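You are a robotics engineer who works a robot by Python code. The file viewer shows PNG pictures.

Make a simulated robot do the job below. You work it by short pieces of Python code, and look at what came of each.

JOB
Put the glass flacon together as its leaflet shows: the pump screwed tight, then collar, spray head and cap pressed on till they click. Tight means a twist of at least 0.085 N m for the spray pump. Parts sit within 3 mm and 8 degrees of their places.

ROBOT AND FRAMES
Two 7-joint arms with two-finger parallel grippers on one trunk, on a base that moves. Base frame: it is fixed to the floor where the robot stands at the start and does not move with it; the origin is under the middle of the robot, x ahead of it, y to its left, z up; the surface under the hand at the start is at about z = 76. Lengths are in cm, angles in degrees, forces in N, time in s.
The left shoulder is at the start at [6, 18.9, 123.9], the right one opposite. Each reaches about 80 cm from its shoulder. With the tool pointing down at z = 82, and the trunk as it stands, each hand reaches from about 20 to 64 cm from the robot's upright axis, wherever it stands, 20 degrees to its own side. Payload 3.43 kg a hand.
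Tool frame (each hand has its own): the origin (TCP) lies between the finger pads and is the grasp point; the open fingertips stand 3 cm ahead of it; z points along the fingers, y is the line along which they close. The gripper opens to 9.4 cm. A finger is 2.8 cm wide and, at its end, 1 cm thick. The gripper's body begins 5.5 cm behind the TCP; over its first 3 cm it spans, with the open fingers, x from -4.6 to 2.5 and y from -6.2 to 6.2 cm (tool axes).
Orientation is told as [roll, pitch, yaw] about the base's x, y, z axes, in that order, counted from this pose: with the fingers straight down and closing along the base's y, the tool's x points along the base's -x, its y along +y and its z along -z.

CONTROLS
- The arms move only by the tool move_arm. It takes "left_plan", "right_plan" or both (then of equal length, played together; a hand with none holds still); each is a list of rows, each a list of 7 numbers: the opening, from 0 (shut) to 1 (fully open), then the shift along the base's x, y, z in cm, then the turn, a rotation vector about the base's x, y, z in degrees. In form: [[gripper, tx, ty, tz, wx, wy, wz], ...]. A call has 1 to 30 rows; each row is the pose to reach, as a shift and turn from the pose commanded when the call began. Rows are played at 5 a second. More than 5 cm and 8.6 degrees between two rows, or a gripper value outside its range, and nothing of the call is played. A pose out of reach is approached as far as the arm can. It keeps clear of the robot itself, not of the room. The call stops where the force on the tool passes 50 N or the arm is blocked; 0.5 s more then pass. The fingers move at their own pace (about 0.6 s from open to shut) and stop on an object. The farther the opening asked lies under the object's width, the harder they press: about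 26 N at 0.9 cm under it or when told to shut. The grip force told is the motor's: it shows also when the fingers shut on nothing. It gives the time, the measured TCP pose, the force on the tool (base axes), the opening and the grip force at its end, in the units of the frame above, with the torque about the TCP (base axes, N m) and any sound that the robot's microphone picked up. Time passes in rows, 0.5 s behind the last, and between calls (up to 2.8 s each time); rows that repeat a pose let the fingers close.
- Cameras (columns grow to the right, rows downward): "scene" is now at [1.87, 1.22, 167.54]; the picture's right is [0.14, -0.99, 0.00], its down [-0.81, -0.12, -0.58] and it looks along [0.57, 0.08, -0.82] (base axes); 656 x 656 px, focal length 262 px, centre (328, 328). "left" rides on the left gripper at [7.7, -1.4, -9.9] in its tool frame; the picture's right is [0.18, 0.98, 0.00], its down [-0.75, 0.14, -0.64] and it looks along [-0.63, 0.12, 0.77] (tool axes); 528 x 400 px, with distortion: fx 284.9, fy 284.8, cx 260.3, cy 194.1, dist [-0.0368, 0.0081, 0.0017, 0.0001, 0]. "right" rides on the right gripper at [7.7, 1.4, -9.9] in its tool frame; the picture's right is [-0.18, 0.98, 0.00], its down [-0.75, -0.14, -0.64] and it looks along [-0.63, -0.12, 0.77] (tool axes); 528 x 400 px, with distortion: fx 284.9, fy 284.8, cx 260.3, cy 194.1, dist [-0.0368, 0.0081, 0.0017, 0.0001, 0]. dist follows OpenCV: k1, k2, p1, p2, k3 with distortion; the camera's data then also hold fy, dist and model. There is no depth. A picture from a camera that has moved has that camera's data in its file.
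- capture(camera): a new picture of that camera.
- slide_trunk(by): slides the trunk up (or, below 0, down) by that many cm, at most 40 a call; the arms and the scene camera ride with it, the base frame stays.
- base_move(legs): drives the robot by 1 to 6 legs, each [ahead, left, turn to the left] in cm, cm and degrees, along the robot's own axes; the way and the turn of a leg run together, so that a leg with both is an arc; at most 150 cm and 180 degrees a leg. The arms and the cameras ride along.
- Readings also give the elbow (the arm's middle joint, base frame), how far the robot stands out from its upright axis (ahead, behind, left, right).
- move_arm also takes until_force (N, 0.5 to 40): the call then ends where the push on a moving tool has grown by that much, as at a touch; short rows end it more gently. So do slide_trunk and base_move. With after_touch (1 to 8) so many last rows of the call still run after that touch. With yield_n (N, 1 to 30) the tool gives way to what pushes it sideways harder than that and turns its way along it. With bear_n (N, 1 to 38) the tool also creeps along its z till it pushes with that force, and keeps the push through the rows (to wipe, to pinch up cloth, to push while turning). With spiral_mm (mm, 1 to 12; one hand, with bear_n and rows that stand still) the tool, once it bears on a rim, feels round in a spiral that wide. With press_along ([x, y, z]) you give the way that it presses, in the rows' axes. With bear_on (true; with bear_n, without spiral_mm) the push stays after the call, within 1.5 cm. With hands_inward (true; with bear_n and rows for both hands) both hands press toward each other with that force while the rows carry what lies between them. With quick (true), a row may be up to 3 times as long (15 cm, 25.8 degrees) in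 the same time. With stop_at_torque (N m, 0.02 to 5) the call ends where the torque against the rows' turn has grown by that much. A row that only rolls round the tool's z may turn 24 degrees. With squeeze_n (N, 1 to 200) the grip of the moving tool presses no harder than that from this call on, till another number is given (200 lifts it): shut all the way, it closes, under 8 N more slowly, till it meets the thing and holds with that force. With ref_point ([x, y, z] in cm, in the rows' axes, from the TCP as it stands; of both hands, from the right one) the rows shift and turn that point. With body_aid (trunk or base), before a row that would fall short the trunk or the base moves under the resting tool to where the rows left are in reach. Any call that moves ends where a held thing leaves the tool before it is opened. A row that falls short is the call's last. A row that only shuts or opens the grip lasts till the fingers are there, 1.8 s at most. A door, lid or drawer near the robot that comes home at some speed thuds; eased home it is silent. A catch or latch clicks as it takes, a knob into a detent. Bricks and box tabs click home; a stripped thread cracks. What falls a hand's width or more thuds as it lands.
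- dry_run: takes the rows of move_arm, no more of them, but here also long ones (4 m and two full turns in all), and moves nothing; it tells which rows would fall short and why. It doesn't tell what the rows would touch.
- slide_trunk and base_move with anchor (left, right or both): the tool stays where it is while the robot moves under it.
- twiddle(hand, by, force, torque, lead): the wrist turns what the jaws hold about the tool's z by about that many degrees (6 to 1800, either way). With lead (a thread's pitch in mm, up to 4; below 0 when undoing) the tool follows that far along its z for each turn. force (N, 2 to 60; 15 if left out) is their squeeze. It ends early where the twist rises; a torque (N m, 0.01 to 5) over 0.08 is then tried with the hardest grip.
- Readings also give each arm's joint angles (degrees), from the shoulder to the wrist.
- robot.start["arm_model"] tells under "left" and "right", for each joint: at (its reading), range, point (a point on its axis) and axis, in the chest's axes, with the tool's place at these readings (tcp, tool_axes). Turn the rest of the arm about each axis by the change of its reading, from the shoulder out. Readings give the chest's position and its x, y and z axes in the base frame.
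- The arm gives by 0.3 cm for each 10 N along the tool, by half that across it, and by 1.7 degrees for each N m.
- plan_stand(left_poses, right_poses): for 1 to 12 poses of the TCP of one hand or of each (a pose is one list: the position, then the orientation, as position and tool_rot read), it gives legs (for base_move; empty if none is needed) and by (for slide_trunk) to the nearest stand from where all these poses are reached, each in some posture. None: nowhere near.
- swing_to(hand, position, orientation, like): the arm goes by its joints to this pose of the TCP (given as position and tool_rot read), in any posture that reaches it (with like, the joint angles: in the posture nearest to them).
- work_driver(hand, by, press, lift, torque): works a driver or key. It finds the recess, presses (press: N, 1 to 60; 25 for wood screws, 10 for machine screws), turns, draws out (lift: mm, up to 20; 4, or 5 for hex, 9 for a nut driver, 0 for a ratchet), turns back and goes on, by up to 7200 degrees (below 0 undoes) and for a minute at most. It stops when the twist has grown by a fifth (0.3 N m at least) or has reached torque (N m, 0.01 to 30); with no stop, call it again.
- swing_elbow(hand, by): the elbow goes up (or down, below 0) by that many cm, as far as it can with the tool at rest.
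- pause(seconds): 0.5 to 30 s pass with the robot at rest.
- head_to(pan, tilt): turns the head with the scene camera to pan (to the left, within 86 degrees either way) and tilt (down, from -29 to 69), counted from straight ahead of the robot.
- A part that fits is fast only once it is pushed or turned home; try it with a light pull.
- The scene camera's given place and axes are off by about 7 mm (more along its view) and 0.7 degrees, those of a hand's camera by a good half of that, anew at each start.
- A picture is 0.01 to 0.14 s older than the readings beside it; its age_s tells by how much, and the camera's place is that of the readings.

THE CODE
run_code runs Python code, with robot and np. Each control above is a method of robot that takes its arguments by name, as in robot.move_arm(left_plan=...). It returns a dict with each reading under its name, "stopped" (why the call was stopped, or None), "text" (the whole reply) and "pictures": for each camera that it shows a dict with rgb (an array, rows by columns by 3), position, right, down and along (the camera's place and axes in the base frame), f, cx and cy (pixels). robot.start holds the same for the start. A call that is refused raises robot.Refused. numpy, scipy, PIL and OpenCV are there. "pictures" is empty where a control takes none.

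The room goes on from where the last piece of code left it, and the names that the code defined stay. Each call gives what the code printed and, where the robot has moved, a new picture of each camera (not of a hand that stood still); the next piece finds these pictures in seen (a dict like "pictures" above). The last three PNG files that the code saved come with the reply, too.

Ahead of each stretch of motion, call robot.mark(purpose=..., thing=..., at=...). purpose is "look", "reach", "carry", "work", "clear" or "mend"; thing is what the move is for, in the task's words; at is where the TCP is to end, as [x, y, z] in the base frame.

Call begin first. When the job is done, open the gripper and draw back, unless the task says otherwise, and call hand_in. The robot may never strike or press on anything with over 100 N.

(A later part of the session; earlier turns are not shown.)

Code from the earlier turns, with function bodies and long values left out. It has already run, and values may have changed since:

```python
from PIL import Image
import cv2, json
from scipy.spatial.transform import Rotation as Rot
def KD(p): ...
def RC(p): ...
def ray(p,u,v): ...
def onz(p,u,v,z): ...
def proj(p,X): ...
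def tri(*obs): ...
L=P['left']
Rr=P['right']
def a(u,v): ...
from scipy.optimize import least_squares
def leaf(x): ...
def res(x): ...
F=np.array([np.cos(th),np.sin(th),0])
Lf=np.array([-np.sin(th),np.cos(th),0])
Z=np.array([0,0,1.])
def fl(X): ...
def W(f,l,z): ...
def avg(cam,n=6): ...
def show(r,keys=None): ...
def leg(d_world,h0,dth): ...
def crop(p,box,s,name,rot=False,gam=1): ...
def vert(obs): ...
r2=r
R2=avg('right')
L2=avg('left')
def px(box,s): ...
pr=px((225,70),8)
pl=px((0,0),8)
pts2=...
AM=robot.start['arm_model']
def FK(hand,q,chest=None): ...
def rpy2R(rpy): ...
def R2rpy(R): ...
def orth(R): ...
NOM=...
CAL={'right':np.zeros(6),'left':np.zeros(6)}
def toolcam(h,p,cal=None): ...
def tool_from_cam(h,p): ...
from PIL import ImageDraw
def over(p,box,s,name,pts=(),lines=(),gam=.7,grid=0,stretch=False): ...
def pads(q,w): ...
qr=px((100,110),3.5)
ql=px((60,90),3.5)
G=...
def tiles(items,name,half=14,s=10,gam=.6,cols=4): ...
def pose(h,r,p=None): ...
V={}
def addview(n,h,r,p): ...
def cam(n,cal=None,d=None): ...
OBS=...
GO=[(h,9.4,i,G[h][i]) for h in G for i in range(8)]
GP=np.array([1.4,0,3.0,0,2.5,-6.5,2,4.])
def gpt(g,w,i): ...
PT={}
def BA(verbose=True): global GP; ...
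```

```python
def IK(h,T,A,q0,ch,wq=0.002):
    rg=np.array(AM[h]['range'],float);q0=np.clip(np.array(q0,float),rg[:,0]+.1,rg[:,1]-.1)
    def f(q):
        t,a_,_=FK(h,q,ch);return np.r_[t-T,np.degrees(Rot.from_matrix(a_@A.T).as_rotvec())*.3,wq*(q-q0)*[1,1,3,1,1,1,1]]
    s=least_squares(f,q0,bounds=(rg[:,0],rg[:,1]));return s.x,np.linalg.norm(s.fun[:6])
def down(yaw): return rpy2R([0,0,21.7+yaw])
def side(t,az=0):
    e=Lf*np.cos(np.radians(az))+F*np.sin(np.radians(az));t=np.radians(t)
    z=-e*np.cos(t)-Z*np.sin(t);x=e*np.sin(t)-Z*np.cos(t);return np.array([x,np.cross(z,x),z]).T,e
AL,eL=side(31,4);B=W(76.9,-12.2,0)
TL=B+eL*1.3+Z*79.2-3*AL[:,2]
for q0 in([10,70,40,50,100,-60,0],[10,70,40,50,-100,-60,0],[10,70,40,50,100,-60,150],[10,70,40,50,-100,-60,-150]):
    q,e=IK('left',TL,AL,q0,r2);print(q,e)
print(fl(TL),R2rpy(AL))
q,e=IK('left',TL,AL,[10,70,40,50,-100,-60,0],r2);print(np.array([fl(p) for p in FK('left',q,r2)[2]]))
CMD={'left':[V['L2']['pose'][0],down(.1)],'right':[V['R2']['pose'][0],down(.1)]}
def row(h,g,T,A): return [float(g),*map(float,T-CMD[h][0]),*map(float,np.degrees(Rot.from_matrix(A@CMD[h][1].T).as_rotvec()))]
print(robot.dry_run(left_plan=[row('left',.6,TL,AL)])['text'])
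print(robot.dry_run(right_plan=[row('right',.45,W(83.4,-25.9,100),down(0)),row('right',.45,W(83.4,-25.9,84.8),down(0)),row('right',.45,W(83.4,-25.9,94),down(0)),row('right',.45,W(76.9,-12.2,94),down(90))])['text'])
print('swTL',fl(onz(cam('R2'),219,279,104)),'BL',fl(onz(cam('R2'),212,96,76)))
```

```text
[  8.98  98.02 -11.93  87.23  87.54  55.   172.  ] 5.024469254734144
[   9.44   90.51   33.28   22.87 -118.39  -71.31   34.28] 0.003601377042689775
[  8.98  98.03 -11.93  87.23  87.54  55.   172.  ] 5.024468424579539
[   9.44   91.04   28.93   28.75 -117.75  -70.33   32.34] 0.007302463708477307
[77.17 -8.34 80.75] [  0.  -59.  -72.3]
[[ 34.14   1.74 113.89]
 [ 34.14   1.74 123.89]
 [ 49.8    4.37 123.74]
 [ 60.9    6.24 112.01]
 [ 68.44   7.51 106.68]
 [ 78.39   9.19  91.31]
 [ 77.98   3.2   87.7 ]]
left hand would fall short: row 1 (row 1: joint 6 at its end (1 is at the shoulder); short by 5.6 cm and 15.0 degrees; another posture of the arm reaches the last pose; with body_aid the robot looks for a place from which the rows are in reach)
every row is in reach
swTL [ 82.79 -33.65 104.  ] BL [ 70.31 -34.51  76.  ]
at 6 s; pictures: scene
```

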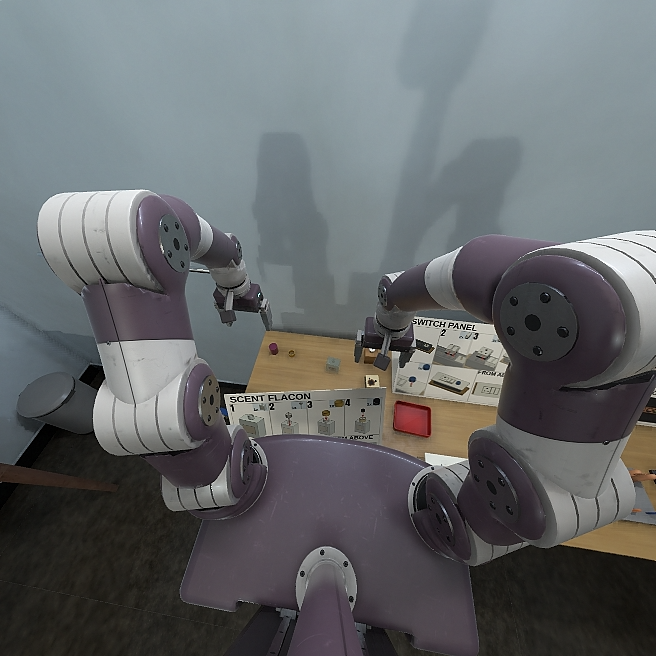

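```python
def env(h,q,ch):
    T,A,pts=FK(h,q,ch)
    loc=np.array([[x,y,z] for x,y,z in [(1.4,5.7,3),(-1.4,5.7,3),(1.4,-5.7,3),(-1.4,-5.7,3),(2.5,7,-5.5),(2.5,-7,-5.5),(-4.6,6.2,-5.5),(-4.6,-6.2,-5.5),(10,0,-10)]])
    X=np.array([fl(T+A@l) for l in loc]);return fl(T),X.min(0),X.max(0),fl(pts[3])
qa=np.array(r2['left_joint angles'])
Tpre=W(72,-4,96)
qb,e=IK('left',Tpre,AL,[12,60,29,60,-115,-70,30],r2);print(qb,e)
for s in np.linspace(0,1,11): print(*env('left',qa+(qb-qa)*s,r2))
```

```text
[  16.66   54.29   30.38   76.95 -119.34  -66.84   18.63] 0.0005545145604034704
[ 68.37   9.64 114.47] [ 58.4    2.64 111.46] [ 73.    16.64 124.5 ] [ 47.66   4.85 151.96]
[ 72.41  13.23 112.51] [ 61.29   5.82 108.51] [ 76.85  19.58 121.24] [ 49.9    5.48 150.56]
[ 76.67  15.37 110.92] [ 64.54   7.12 106.22] [ 80.74  21.75 118.78] [ 51.99   6.1  148.97]
[ 80.74  15.83 109.4 ] [ 68.02   7.22 104.25] [ 84.95  22.09 117.89] [ 53.92   6.71 147.19]
[ 84.11  14.64 107.69] [ 71.48   6.23 102.32] [ 89.2   20.95 116.54] [ 55.68   7.31 145.25]
[ 86.29  12.03 105.68] [ 74.55   4.45 100.27] [ 92.09  19.15 114.7 ] [ 57.24   7.88 143.16]
[ 86.85   8.46 103.41] [76.85  2.28 98.12] [ 93.15  18.17 112.44] [ 58.61   8.41 140.93]
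[ 85.58   4.48 101.03] [76.37 -0.58 96.06] [ 92.12  16.36 109.9 ] [ 59.77   8.91 138.6 ]
[82.46  0.71 98.82] [73.69 -3.97 94.36] [ 88.96  14.05 107.31] [ 60.72   9.37 136.18]
[77.77 -2.26 97.06] [69.89 -6.22 93.34] [ 83.97  11.68 104.87] [ 61.44   9.77 133.68]
[72. -4. 96.] [65.44 -7.68 92.58] [ 79.4    9.69 102.78] [ 61.94  10.11 131.14]
at 6 s; pictures: none, as the robot has not moved
```

```python
for Tp in (W(66,-4,102),W(65,-3,106),W(63,-3,108),W(62,-5,109)):
    qb,e=IK('left',Tp,AL,[12,40,22,90,-115,-70,30],r2);E=[env('left',qa+(qb-qa)*s,r2) for s in np.linspace(0,1,21)]
    print(fl(Tp),qb,round(e,3),'maxf',max(x[2][0] for x in E),'end min',E[-1][1])
```

```text
[ 66.  -4. 102.] [  19.49   43.16   23.53  102.86 -118.72  -63.6    10.62] 0.001 maxf 87.18407677513882 end min [59.44 -7.68 98.58]
[ 65.  -3. 106.] [  21.62   35.69   23.25  107.11 -122.12  -65.77   13.72] 0.001 maxf 86.72220091190633 end min [ 58.44  -6.68 102.58]
[ 63.  -3. 108.] [  22.91   30.69   23.29  112.48 -123.15  -65.81   13.16] 0.001 maxf 85.35105565360506 end min [ 56.44  -6.68 104.58]
[ 62.  -5. 109.] [  20.24   27.54   23.42  116.72 -120.21  -64.66   12.36] 0.001 maxf 84.4625158279419 end min [ 55.44  -8.68 105.58]
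at 6 s; pictures: none, as the robot has not moved
```

```python
Tpre=W(66,-3,104)
qb,e=IK('left',Tpre,AL,[12,40,22,90,-115,-70,30],r2)
robot.mark(purpose='reach',thing='glass flacon',at=list(map(float,TL)))
r=robot.swing_to(hand='left',position=list(map(float,Tpre)),orientation=list(map(float,R2rpy(AL))),like=list(map(float,qb)));show(r)
CMD['left']=[Tpre.copy(),AL.copy()];print(Tpre,R2rpy(AL))
```

```text
time: 9.0
left_position: [62.29, 21.59, 104.17]
left_tool_rot: [-0.3, -58.8, -72.1]
left_contact_force: [0.1, 0.0, 0.0]
left_torque: [-0.02, -0.01, -0.03]
left_gripper_width: 9.37
left_grip_force: 0.1
left_joint angles: [20.9, 40.5, 21.9, 104.6, -121.2, -65.0, 13.0]
left_elbow: [50.24, 31.7, 140.25]
right_position: [66.71, 0.54, 114.76]
right_tool_rot: [-0.1, 0.1, 21.8]
right_contact_force: [0.6, 0.0, 0.5]
right_torque: [0.01, 0.02, 0.01]
right_gripper_width: 9.41
right_grip_force: 0.0
right_joint angles: [-22.6, 7.3, 10.4, 122.1, 0.0, 40.2, 22.6]
right_elbow: [52.02, -13.63, 153.56]
trunk travel left (down, up): [-81.1, 17.9]
robot x, y, heading: [32.49, -5.31, 21.9]
stands out: [44.6, 25.2, 37.0, 27.4]
chest position: [32.47, -5.44, 123.87]
chest axes: [[0.9284, 0.3717, -0.0013], [-0.3717, 0.9284, -0.0006], [0.001, 0.001, 1.0]]
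head pan, tilt: [8.3, 54.6]
[ 62.43  21.62 104.  ] [  0.  -59.  -72.3]
at 9 s; pictures: scene, left
```

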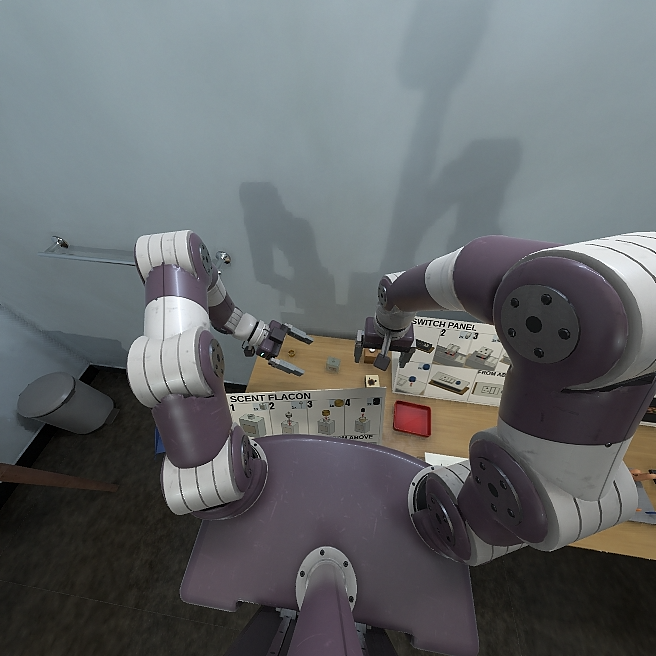

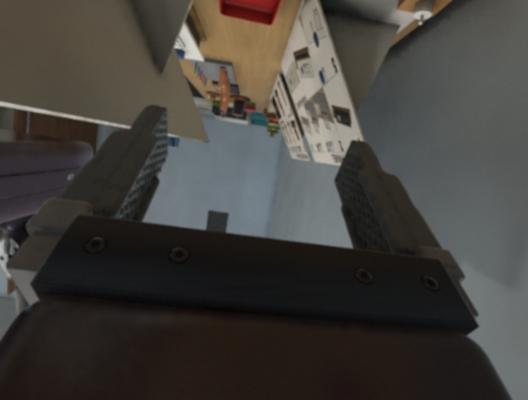

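```python
r3=r;L3=avg('left');addview('L3','left',r3,L3)
GR={'left':1.,'right':1.}
def path(h,wps,n=None,step=3.5,ang=7.):
    # wps: list of (T,A,g); eased, evenly spaced rows
    P_=[(CMD[h][0],CMD[h][1],GR[h])]+list(wps);Ls=[]
    for a_,b_ in zip(P_[:-1],P_[1:]):
        Ls.append(max(np.linalg.norm(b_[0]-a_[0])/step,np.degrees(Rot.from_matrix(b_[1]@a_[1].T).magnitude())/ang,1e-6))
    C=np.r_[0,np.cumsum(Ls)];need=max(2,int(np.ceil(C[-1]*1.2)))
    if n==0: return need
    n=n or need;rows=[]
    for i in range(1,n+1):
        u=i/n;u=u-0.3*np.sin(2*np.pi*u)/(2*np.pi);s=u*C[-1];k=min(np.searchsorted(C,s,'right')-1,len(Ls)-1);w=(s-C[k])/Ls[k]
        a_,b_=P_[k],P_[k+1];A=Rot.from_rotvec(w*Rot.from_matrix(b_[1]@a_[1].T).as_rotvec()).as_matrix()@a_[1]
        rows.append(row(h,np.clip(a_[2]+(b_[2]-a_[2])*w,0,1),a_[0]+(b_[0]-a_[0])*w,A))
    return rows
def brief(r,hs=('left','right')):
    print('t',r['time'],'stopped:',r['stopped'])
    for h in hs:
        t,A=pose(h,r,r.get('pictures',{}).get(h));print(h,'fl',fl(t),'rpy',R2rpy(A),'F',fl(r[h+'_contact_force']),'M',fl(r[h+'_torque']),'w',r[h+'_gripper_width'],r[h+'_grip_force'],'q',r[h+'_joint angles'],'| err',fl(t-CMD[h][0]))
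    std=('time','left_','right_','trunk','robot x','stands','chest','head pan')
    for l in r['text'].split('\n'):
        if not l.startswith(std) or 'mean' in l: print('  >',l)
def go(left=None,right=None,n=None,step=3.5,ang=7.,hold=0,dry=False,**kw):
    w={h:x for h,x in(('left',left),('right',right)) if x}
    n=n or max(path(h,x,0,step,ang) for h,x in w.items())
    pl_={h+'_plan':(lambda R:R+[R[-1]]*hold)(path(h,x,n,step,ang)) for h,x in w.items()}
    if dry: print(robot.dry_run(**pl_)['text']);return
    r=robot.move_arm(**pl_,**kw)
    for h,x in w.items():
        GR[h]=x[-1][2]
        if r['stopped'] or 'bear_n' in kw or 'yield_n' in kw: CMD[h]=[pose(h,r,r['pictures'].get(h))[0],x[-1][1].copy()]
        else: CMD[h]=[x[-1][0].copy(),x[-1][1].copy()]
    brief(r,list(w));return r
TLp=TL-3.5*AL[:,2]+Z*1.
args=dict(left=[(TLp+Z*6-F*1.5,AL,.65),(TLp,AL,.6)],right=[(W(80,-24.8,104),down(0),.42),(W(82.6,-25.4,94),down(0),.42)])
go(dry=True,**args)
robot.mark(purpose='reach',thing='spray pump and glass flacon',at=list(map(float,W(83.4,-25.9,84.8))))
r=go(**args)
```

```text
every row is in reach
t 12.3 stopped: None
left fl [77.36 -5.34 83.53] rpy [ -0.24 -58.83 -72.02] F [0.28 0.43 0.3 ] M [ 0.01 -0.02  0.01] w 5.6 0.0 q [13.0, 91.2, 9.7, 53.7, -118.7, -68.9, 26.1] | err [-0.02  0.01 -0.02]
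right fl [ 82.19 -25.21  94.18] rpy [ 0.03  0.1  21.77] F [-0.43  0.28 -0.3 ] M [-0.01  0.02  0.02] w 3.91 0.0 q [-12.5, 60.1, 9.7, 72.7, 0.1, 37.5, 12.5] | err [-0.41  0.19  0.18]
  > left joints allow a turn about the tool's z of: [210.0, -140.0]
  > right joints allow a turn about the tool's z of: [160.0, -180.0]
at 12 s; pictures: scene, right, left
```

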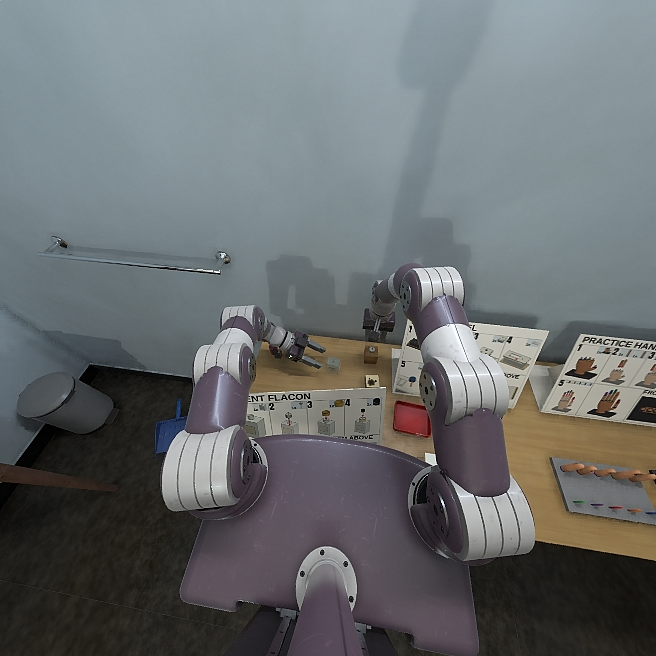

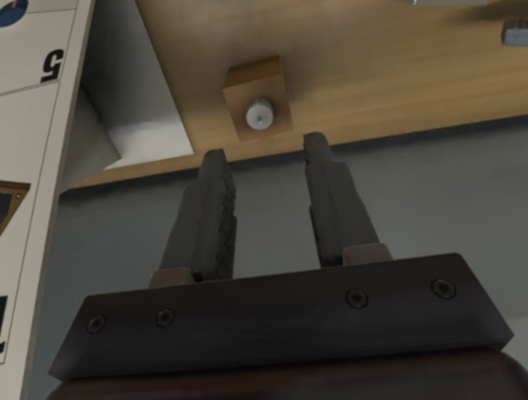

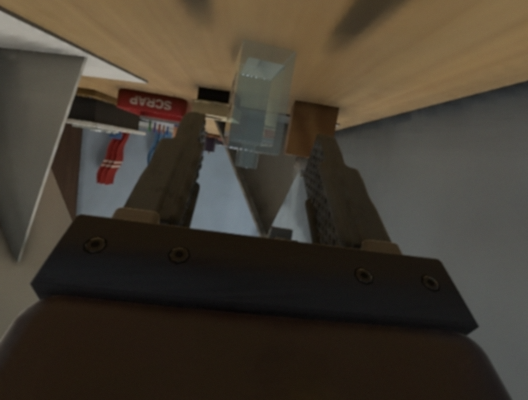

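```python
r4=r;R4=avg('right');L4=avg('left');S4=avg('scene')
for h,p in(('right',R4),('left',L4)):
    print(fl(r[h+'_position']),fl(FK(h,r[h+'_joint angles'],r)[0]),fl(tool_from_cam(h,r['pictures'][h])[0]),fl(tool_from_cam(h,seen[h])[0]),fl(tool_from_cam(h,p)[0]))
print(r['chest position'],r['chest axes'],r['robot x, y, heading'])
addview('R4','right',r4,R4);addview('L4','left',r4,L4)
over(R4,(190,40,350,190),7,'a.png',pts=list(proj(cam('R4'),[PT[k] for k in('pumptop','woodFLb','woodFRb','woodFLt')]))+list(proj(toolcam('right',R4),[gpt(GP,3.93,i) for i in range(4)])),grid=10,gam=.6)
over(L4,(180,25,350,185),7,'b.png',pts=list(proj(cam('L4'),[PT[k] for k in('pumptop','woodFLb','woodFRb','woodFLt','sockBL')]+[W(76.93,-12.15,82.87)]))+list(proj(toolcam('left',L4),[gpt(GP,5.62,i) for i in range(4)])),grid=10,gam=.6)
```

```text
Traceback (most recent call last):
  File "code20", line 4, in <module>
    print(fl(r[h+'_position']),fl(FK(h,r[h+'_joint angles'],r)[0]),fl(tool_from_cam(h,r['pictures'][h])[0]),fl(tool_from_cam(h,seen[h])[0]),fl(tool_from_cam(h,p)[0]))
                                                                                      ~~~~~~~~~~~~~^^^
KeyError: 'right'
at 12 s; pictures: none, as the robot has not moved
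```

```python
print(r['pictures'].keys())
for h,p in(('right',R4),('left',L4)):
    print(fl(r[h+'_position']),fl(FK(h,r[h+'_joint angles'],r)[0]),fl(tool_from_cam(h,seen[h])[0]),fl(tool_from_cam(h,p)[0]))
print(r['chest position'],r['chest axes'],r['robot x, y, heading'])
addview('R4','right',r4,R4);addview('L4','left',r4,L4)
over(R4,(190,40,350,190),7,'a.png',pts=list(proj(cam('R4'),[PT[k] for k in('pumptop','woodFLb','woodFRb','woodFLt')]))+list(proj(toolcam('right',R4),[gpt(GP,3.93,i) for i in range(4)])),grid=10,gam=.6)
over(L4,(180,25,350,185),7,'b.png',pts=list(proj(cam('L4'),[PT[k] for k in('pumptop','woodFLb','woodFRb','woodFLt','sockBL')]+[W(76.93,-12.15,82.87)]))+list(proj(toolcam('left',L4),[gpt(GP,5.62,i) for i in range(4)])),grid=10,gam=.6)
```

```text
dict_keys([])
[ 82.28 -25.16  94.17] [ 82.11 -25.26  94.19] [ 82.31 -25.24  94.07] [ 82.31 -25.24  94.07]
[77.43 -5.27 83.45] [77.29 -5.4  83.61] [77.27 -5.39 83.48] [77.27 -5.39 83.48]
[32.69, -5.35, 123.93] [[0.9284, 0.3717, -0.0027], [-0.3717, 0.9284, -0.0006], [0.0023, 0.0016, 1.0]] [32.49, -5.31, 21.9]
at 12 s; pictures: a.png, b.png
```

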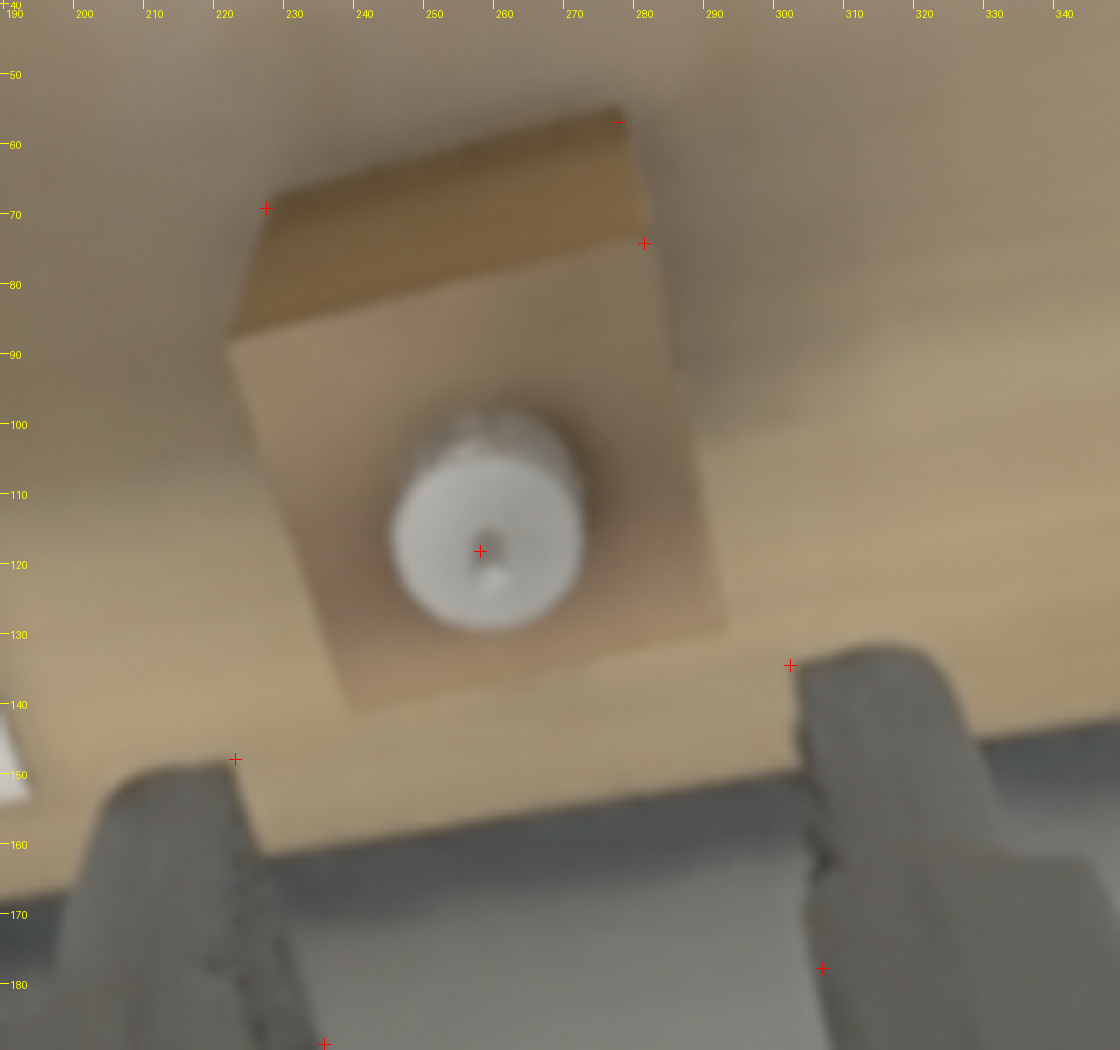

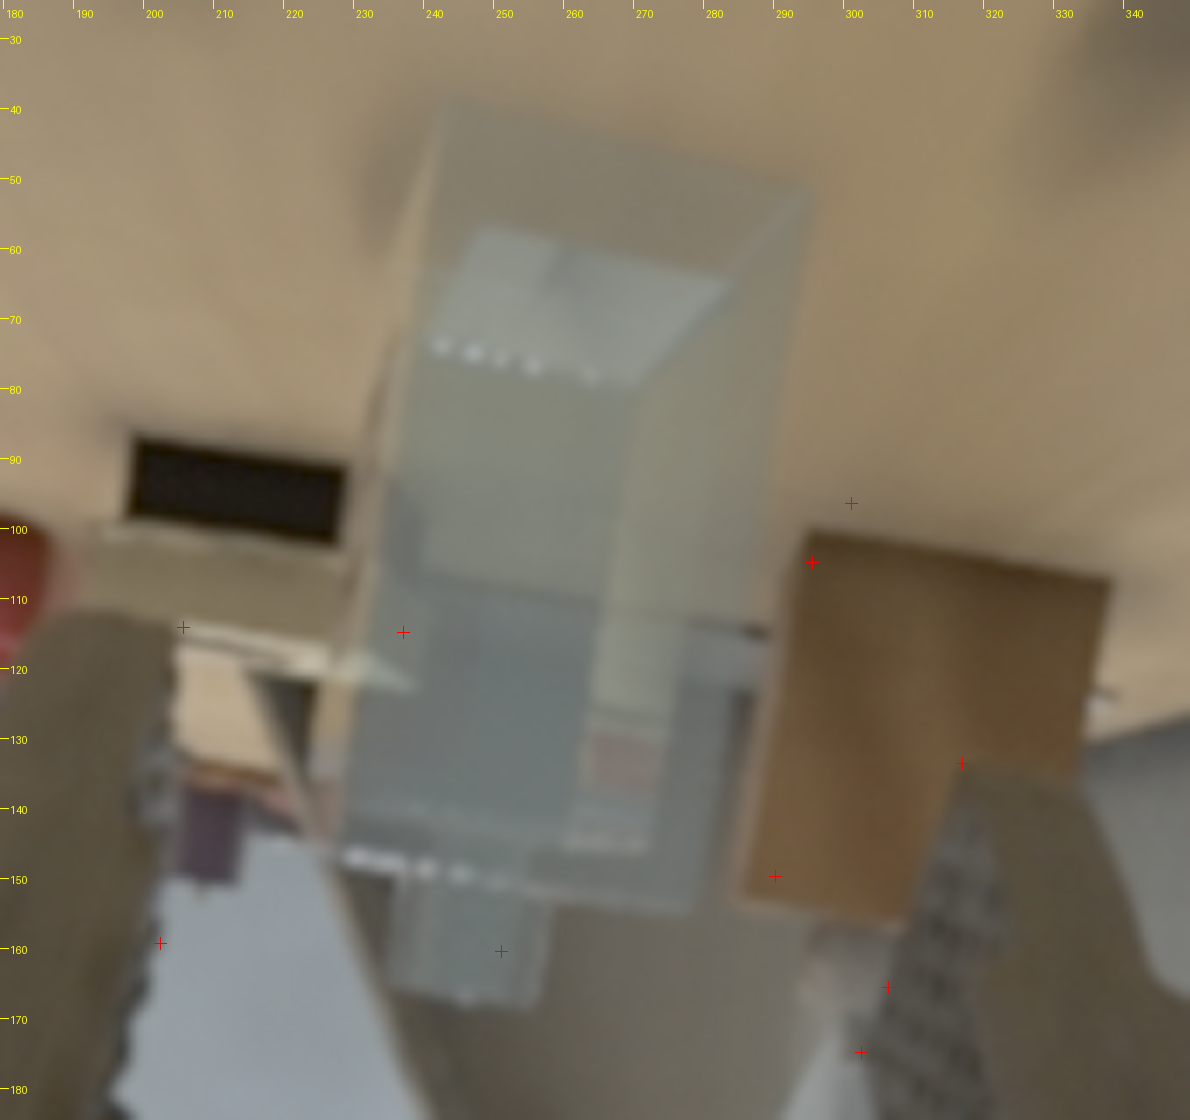

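```python
a4=px((190,40),7);b4=px((180,25),7)
OBS['woodFLb'].update(R4=a4(622,101),L4=b4(807,527));OBS['woodFRb'].update(R4=a4(272,197));OBS['woodFLt'].update(R4=a4(655,228),L4=b4(733,903))
OBS['woodFRt']=dict(R4=a4(226,342),R2=pr(274,726));OBS['woodBLt']=dict(R4=a4(730,629),L2=pl(307,892));OBS['woodBLb']=dict(L4=b4(1113,580),L2=pl(462,781))
OBS['pumptop'].update(R4=a4(488,543))
GO+= [('right',3.93,0,a4(232,761)),('right',3.93,2,a4(793,664)),('left',5.62,0,b4(178,628)),('left',5.62,2,b4(960,764))]
BA()
print('BRt',fl(onz(cam('R4'),*a4(352,719),PT['woodFLt'][2])))
def bcorner(x,sf,sl,top):
    c=W(x[0],x[1],0);a_=np.radians(x[2]);e=Lf*np.cos(a_)+F*np.sin(a_);n=F*np.cos(a_)-Lf*np.sin(a_)
    return c+e*sl*x[3]/2+n*sf*x[4]/2+Z*(x[6] if top else x[5])
BO=[('R2',(-1,-1,1),pr(915,368)),('R2',(-1,1,1),pr(1160,358)),('R2',(1,-1,1),pr(902,503)),('L2',(-1,-1,1),pl(665,422)),('L2',(-1,1,1),pl(955,535)),('L2',(1,-1,1),pl(668,588)),('L2',(1,1,1),pl(945,685)),
    ('L4',(-1,1,0),b4(443,95)),('L4',(1,1,0),b4(815,183)),('L4',(1,1,1),b4(694,914)),('L4',(-1,1,1),b4(333,862))]
s=least_squares(lambda x:np.concatenate([proj(cam(v),bcorner(x,*k))[0]-uv for v,k,uv in BO]),[76.9,-12.2,9,4.9,3,75.9,81.5],loss='soft_l1');BX=s.x;print(BX,s.fun)
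print('neck',fl(tri((cam('L4'),*b4(463,1000)),(cam('R2'),*pr(1043,455)),(cam('L2'),*pl(778,572)))[0]))
def circ(c,r_,ax=Z,n=48):
    ax=np.array(ax,float);u=np.cross(ax,[.3,.9,.1]);u/=np.linalg.norm(u);v=np.cross(ax,u);t=np.linspace(0,2*np.pi,n+1)
    return np.array(c)+r_*(np.outer(np.cos(t),u)+np.outer(np.sin(t),v))
p_=PT['pumptop'];c_=cam('R4')
over(R4,(230,85,290,145),14,'a.png',lines=[proj(c_,circ(p_,1.02)),proj(c_,circ(p_-Z*1.3,1.02)),proj(c_,circ(p_+Z*.8,.19))],stretch=True)
c_=cam('L4')
over(L4,(215,130,325,190),10,'b.png',lines=[proj(c_,circ(W(BX[0],BX[1],83.2),.75)),proj(c_,circ(W(BX[0],BX[1],BX[6]),.75)),proj(c_,circ(p_,1.02)),proj(c_,circ(p_-Z*1.3,1.02))],stretch=True)
```

```text
R [ 0.43 -0.27  0.44 -0.35 -0.14 -0.31] [0.06 0.03 0.08 0.15 0.1  0.08]
L [-0.13  0.11 -0.26 -0.14 -0.06  0.07] [0.06 0.03 0.08 0.15 0.11 0.07]
g [ 1.33  0.08  2.99  0.01  2.48 -6.32  2.11  3.84] cost 17.38256382140374 60
R2 [-0.02  0.03 -0.    0.02  0.02 -0.  ]
L2 [-0.02 -0.05  0.02 -0.04 -0.   -0.01]
L3 [ 0.  0.  0. -0.  0.  0.]
R4 [-0.05 -0.02 -0.02  0.    0.   -0.  ]
L4 [ 0.1   0.03  0.   -0.    0.    0.03]
pumptop [ 83.04 -25.77  83.27]
woodFLb [ 80.61 -23.52  76.17]
woodFRb [ 80.84 -28.2   76.36]
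woodFLt [ 80.51 -23.5   81.89]
sockBL [ 74.36 -24.29  79.09]
sockhole [ 73.18 -25.79  79.03]
captop [80.99 12.12 80.04]
coltop [80.67  4.93 77.65]
woodFRt [ 80.92 -28.29  81.63]
woodBLt [ 85.27 -23.25  81.9 ]
woodBLb [ 85.26 -23.3   76.17]
[('left', 9.4, 1, array([-0.58,  0.99]))]
BRt [ 85.61 -27.95  81.89]
[ 76.66 -12.05   9.45   4.92   3.09  76.15  82.22] [ 0.88 -0.17  1.55  0.64 -0.35  0.78 -0.19 -0.14 -0.14 -2.07 -0.22  0.57
 -0.09 -0.3   0.55 -0.19 -0.02  0.27 -0.46  0.24  0.05 -0.73]
neck [ 76.64 -12.11  83.3 ]
at 12 s; pictures: a.png, b.png
```

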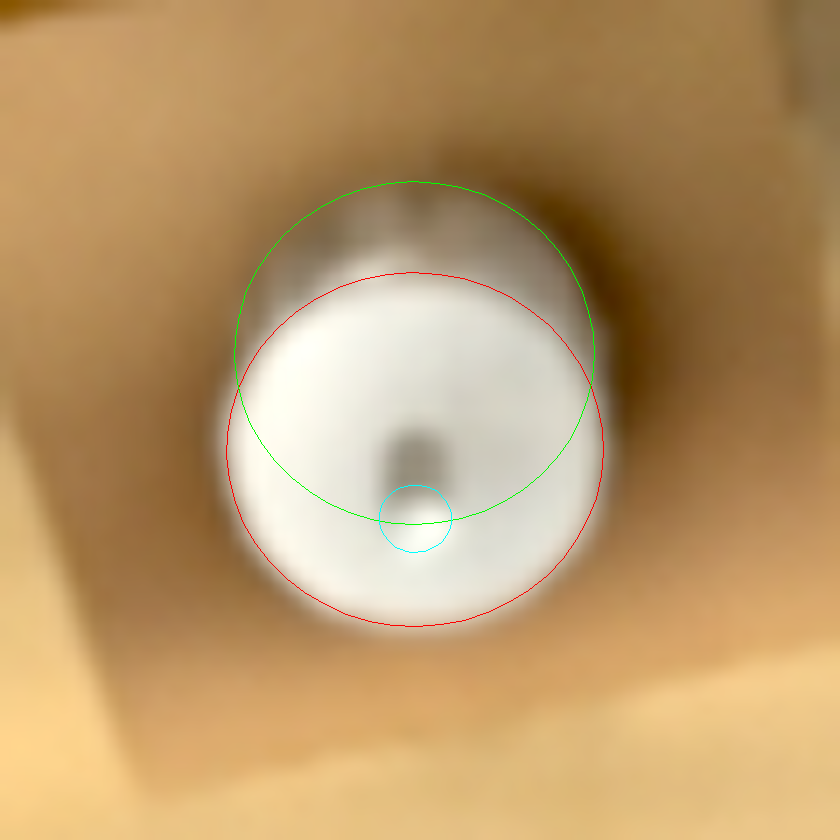

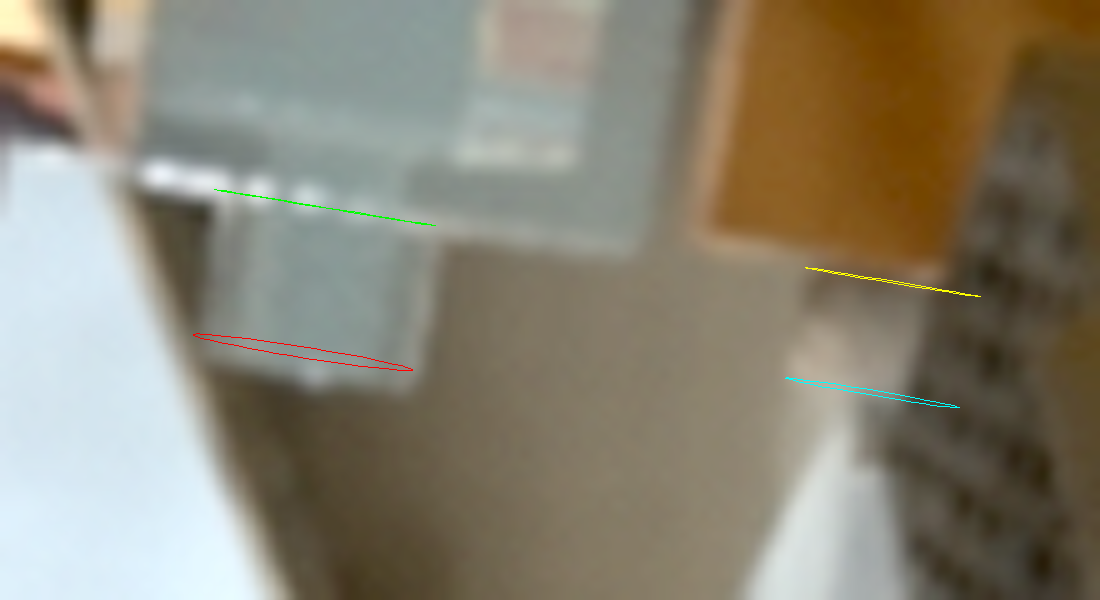

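```python
def pose_now(h,r): return pose(h,r,robot.capture(camera=h)['pictures'][h])
def brief(r,hs=('left','right')):
    print('t',r['time'],'stopped:',r['stopped'])
    for h in hs:
        t,A=pose_now(h,r);print(h,'fl',fl(t),'rpy',R2rpy(A),'F',fl(r[h+'_contact_force']),'M',fl(r[h+'_torque']),'w',r[h+'_gripper_width'],r[h+'_grip_force'],'q',r[h+'_joint angles'],'| err',fl(t-CMD[h][0]))
    std=[x+':' for x in ['time','trunk travel left (down, up)','robot x, y, heading','stands out','chest position','chest axes','head pan, tilt']+[h+'_'+k for h in('left','right') for k in('position','tool_rot','contact_force','torque','gripper_width','grip_force','joint angles','elbow')]]
    for l in r['text'].split('\n'):
        if not l.startswith(tuple(std)): print('  >',l)
CMD['right'][0]=V['R4']['pose'][0]+V['R4']['d'][:3]
CMD['left'][0]=V['L4']['pose'][0]+V['L4']['d'][:3]
AL,eL=side(31,5.5);B=W(76.68,-12.05,0);TL=B+eL*1.2+Z*79.7-3*AL[:,2]
Pg=W(83.07,-25.77,85.35)
r=go(left=[(TL+Z*1.2+eL*1.2,AL,.5),(TL,AL,.45)],right=[(Pg+Z*4,down(0),.38),(Pg,down(0),.34)],step=2.)
r5=r;R5=avg('right');L5=avg('left');addview('R5','right',r5,R5);addview('L5','left',r5,L5)
c_=cam('R5');p_=PT['pumptop']
over(R5,(200,100,340,230),8,'a.png',lines=[proj(c_,circ(p_,1.03)),proj(c_,circ(p_-Z*1.35,1.03)),proj(c_,circ(p_+Z*.85,.18))],pts=proj(c_,[PT[k] for k in('woodFLb','woodFRb','woodFLt','woodFRt')]),stretch=True,grid=10)
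```

```text
t 14.0 stopped: None
left fl [76.9  -8.28 81.46] rpy [ -0.13 -58.85 -73.8 ] F [-0.04  0.45  0.6 ] M [0.04 0.03 0.  ] w 4.35 0.1 q [9.3, 95.5, 8.9, 50.0, -117.1, -68.2, 26.6] | err [-0.14  0.01  0.21]
right fl [ 83.29 -26.02  85.34] rpy [-0.03  0.14 21.76] F [-0.11 -0.28 -0.8 ] M [-0.01 -0.05 -0.04] w 3.3 0.0 q [-11.4, 75.6, 8.9, 60.0, 0.0, 35.5, 11.5] | err [ 0.22 -0.25 -0.01]
  > left joints allow a turn about the tool's z of: [210.0, -140.0]
  > right joints allow a turn about the tool's z of: [160.0, -180.0]
at 14 s; pictures: scene, right, left, a.png
```

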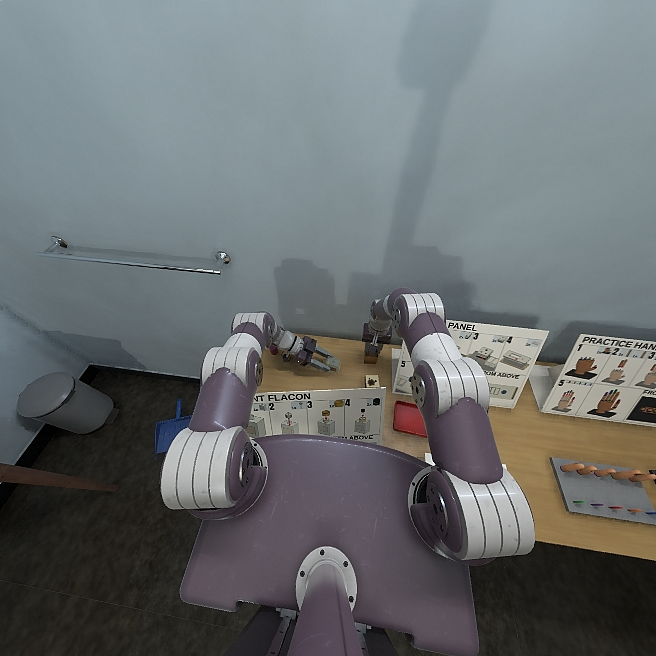

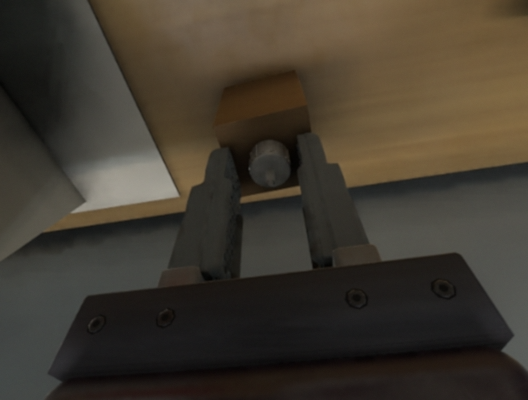

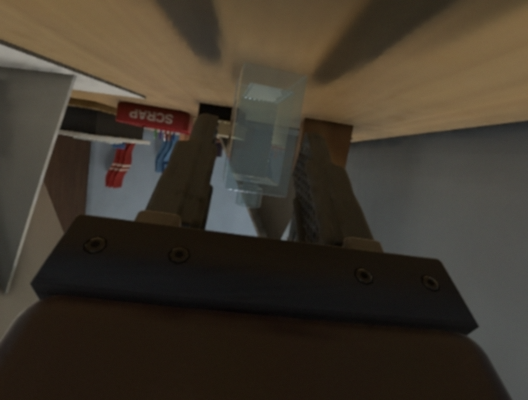

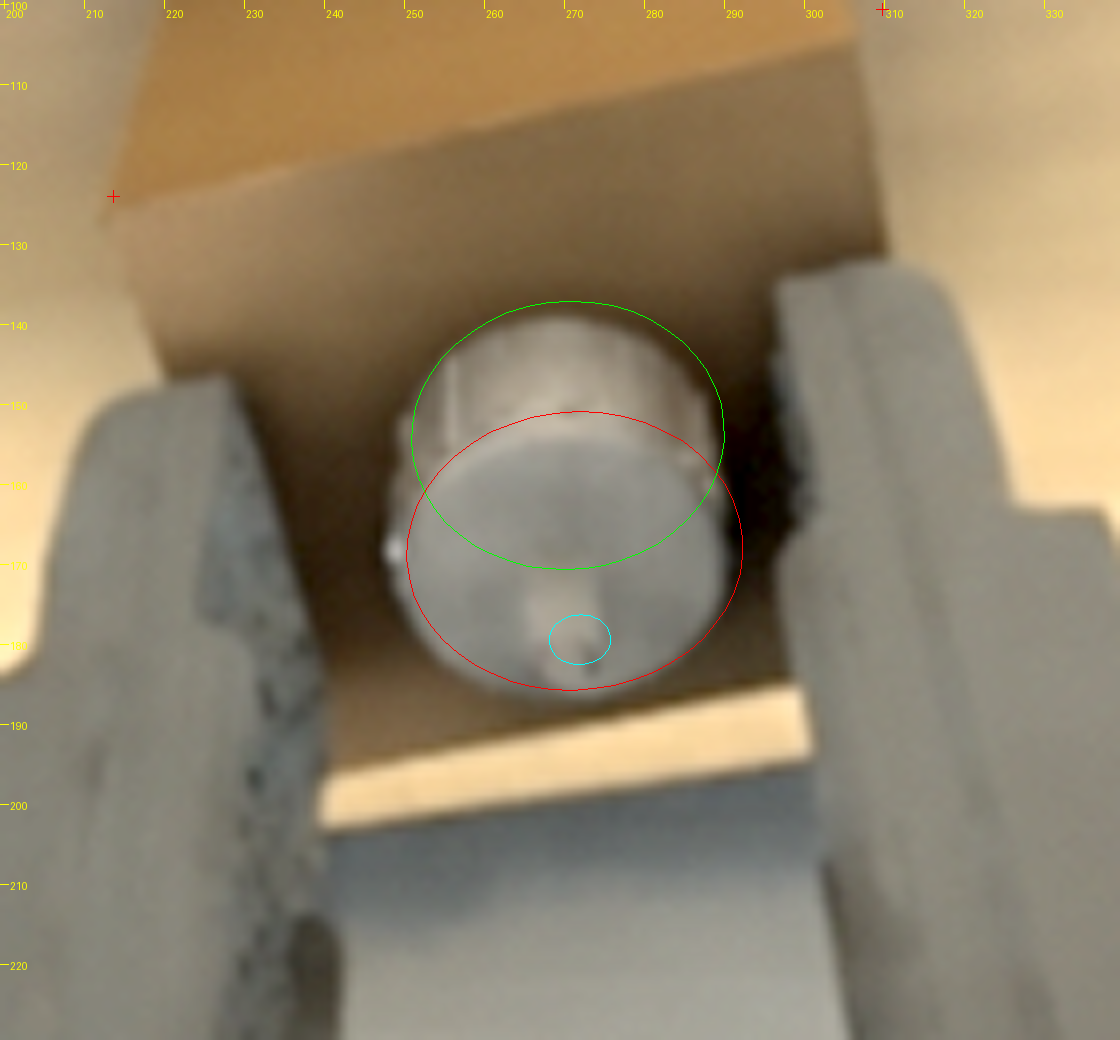

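```python
a5=px((200,100),8)
tc=toolcam('right',R5)
for z in (1.97,2.07,2.17): print(onz(tc,*a5(559,567),z))
print('corner',onz(tc,*a5(856,38),3.46),onz(tc,*a5(100,213),3.46))
c_=cam('L5')
edges=[[(-1,1,0),(1,1,0),(1,1,1),(-1,1,1),(-1,1,0)]]
over(L5,(190,50,340,215),7,'b.png',lines=[proj(c_,[bcorner(BX,*k) for k in edges[0]]),proj(c_,circ(W(76.68,-12.05,83.3),.75))],stretch=True,grid=10)
print(V['L5']['pose'][1].T@(W(76.68,-12.05,80)-V['L5']['pose'][0]))
```

```text
[0.26 0.15 1.97]
[0.19 0.14 2.07]
[0.12 0.13 2.17]
corner [2.62 2.36 3.46] [ 2.38 -2.31  3.46]
[-0.71  0.15  3.98]
at 14 s; pictures: b.png
```

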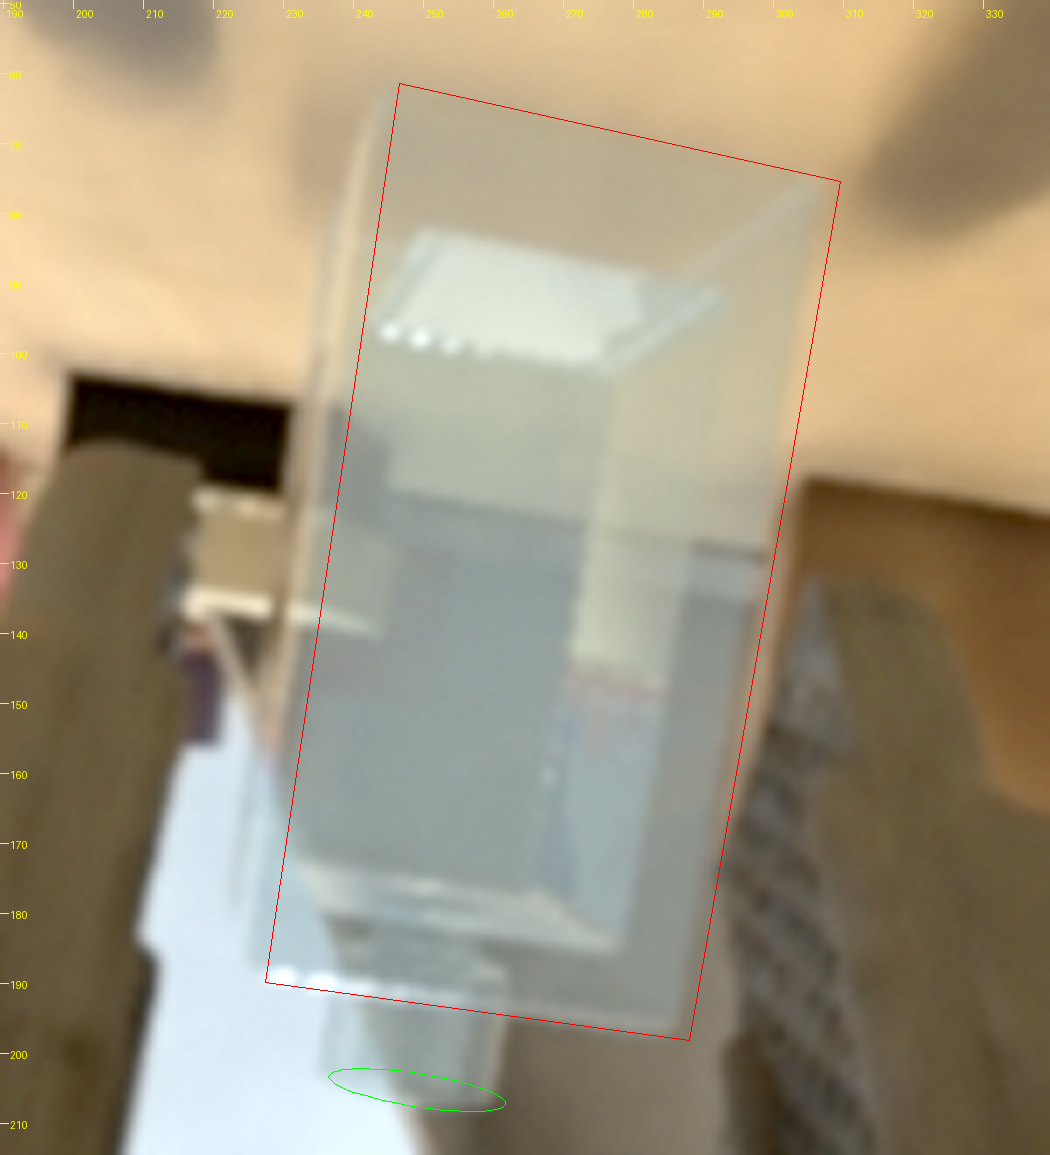

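```python
d=-0.19*F+0.14*Lf-0.03*Z
rl=[[g,0,0,0,0,0,0] for g in (.42,.38,.34,.3,.22,0,0)]
rr=[[g,*map(float,d),0,0,0] for g in (.32,.28,.25,.21,.12,0,0)]
r=robot.move_arm(left_plan=rl,right_plan=rr);GR.update(left=0.,right=0.)
brief(r)
r6=r;R6=avg('right');L6=avg('left');addview('R6','right',r6,R6);addview('L6','left',r6,L6)
tc=toolcam('right',R6);p_=np.array([0,0,2.05])
over(R6,(200,100,340,230),8,'a.png',lines=[proj(tc,circ(p_,1.03)),proj(tc,circ(p_+Z*1.35,1.03)),proj(tc,circ(p_-Z*.85,.18))],pts=proj(tc,[gpt(GP,r['right_gripper_width'],i) for i in range(4)]),stretch=True,grid=10)
c_=cam('L6')
over(L6,(190,50,340,215),7,'b.png',lines=[proj(c_,[bcorner(BX,*k) for k in edges[0]]),proj(c_,circ(W(76.68,-12.05,83.3),.75))],stretch=True,grid=10)
```

```text
t 15.9 stopped: None
left fl [76.91 -8.28 81.48] rpy [  0.19 -58.99 -74.18] F [-0.84 -0.21  0.8 ] M [-0.07  0.02  0.02] w 3.18 25.8 q [9.3, 95.6, 8.9, 49.9, -117.0, -68.3, 26.4] | err [-0.13  0.02  0.24]
right fl [ 83.11 -25.76  85.27] rpy [-0.12  0.34 21.84] F [ 0.2   0.24 -0.4 ] M [ 0.02 -0.01 -0.02] w 1.98 24.0 q [-11.7, 75.7, 8.9, 60.0, -0.1, 35.7, 11.8] | err [ 0.04  0.01 -0.08]
  > left_mean force: [-0.18, -0.33, 0.57]
  > right_mean force: [0.13, 0.06, 0.07]
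  > left joints allow a turn about the tool's z of: [210.0, -140.0]
  > right joints allow a turn about the tool's z of: [160.0, -180.0]
at 16 s; pictures: scene, right, left, a.png, b.png
```

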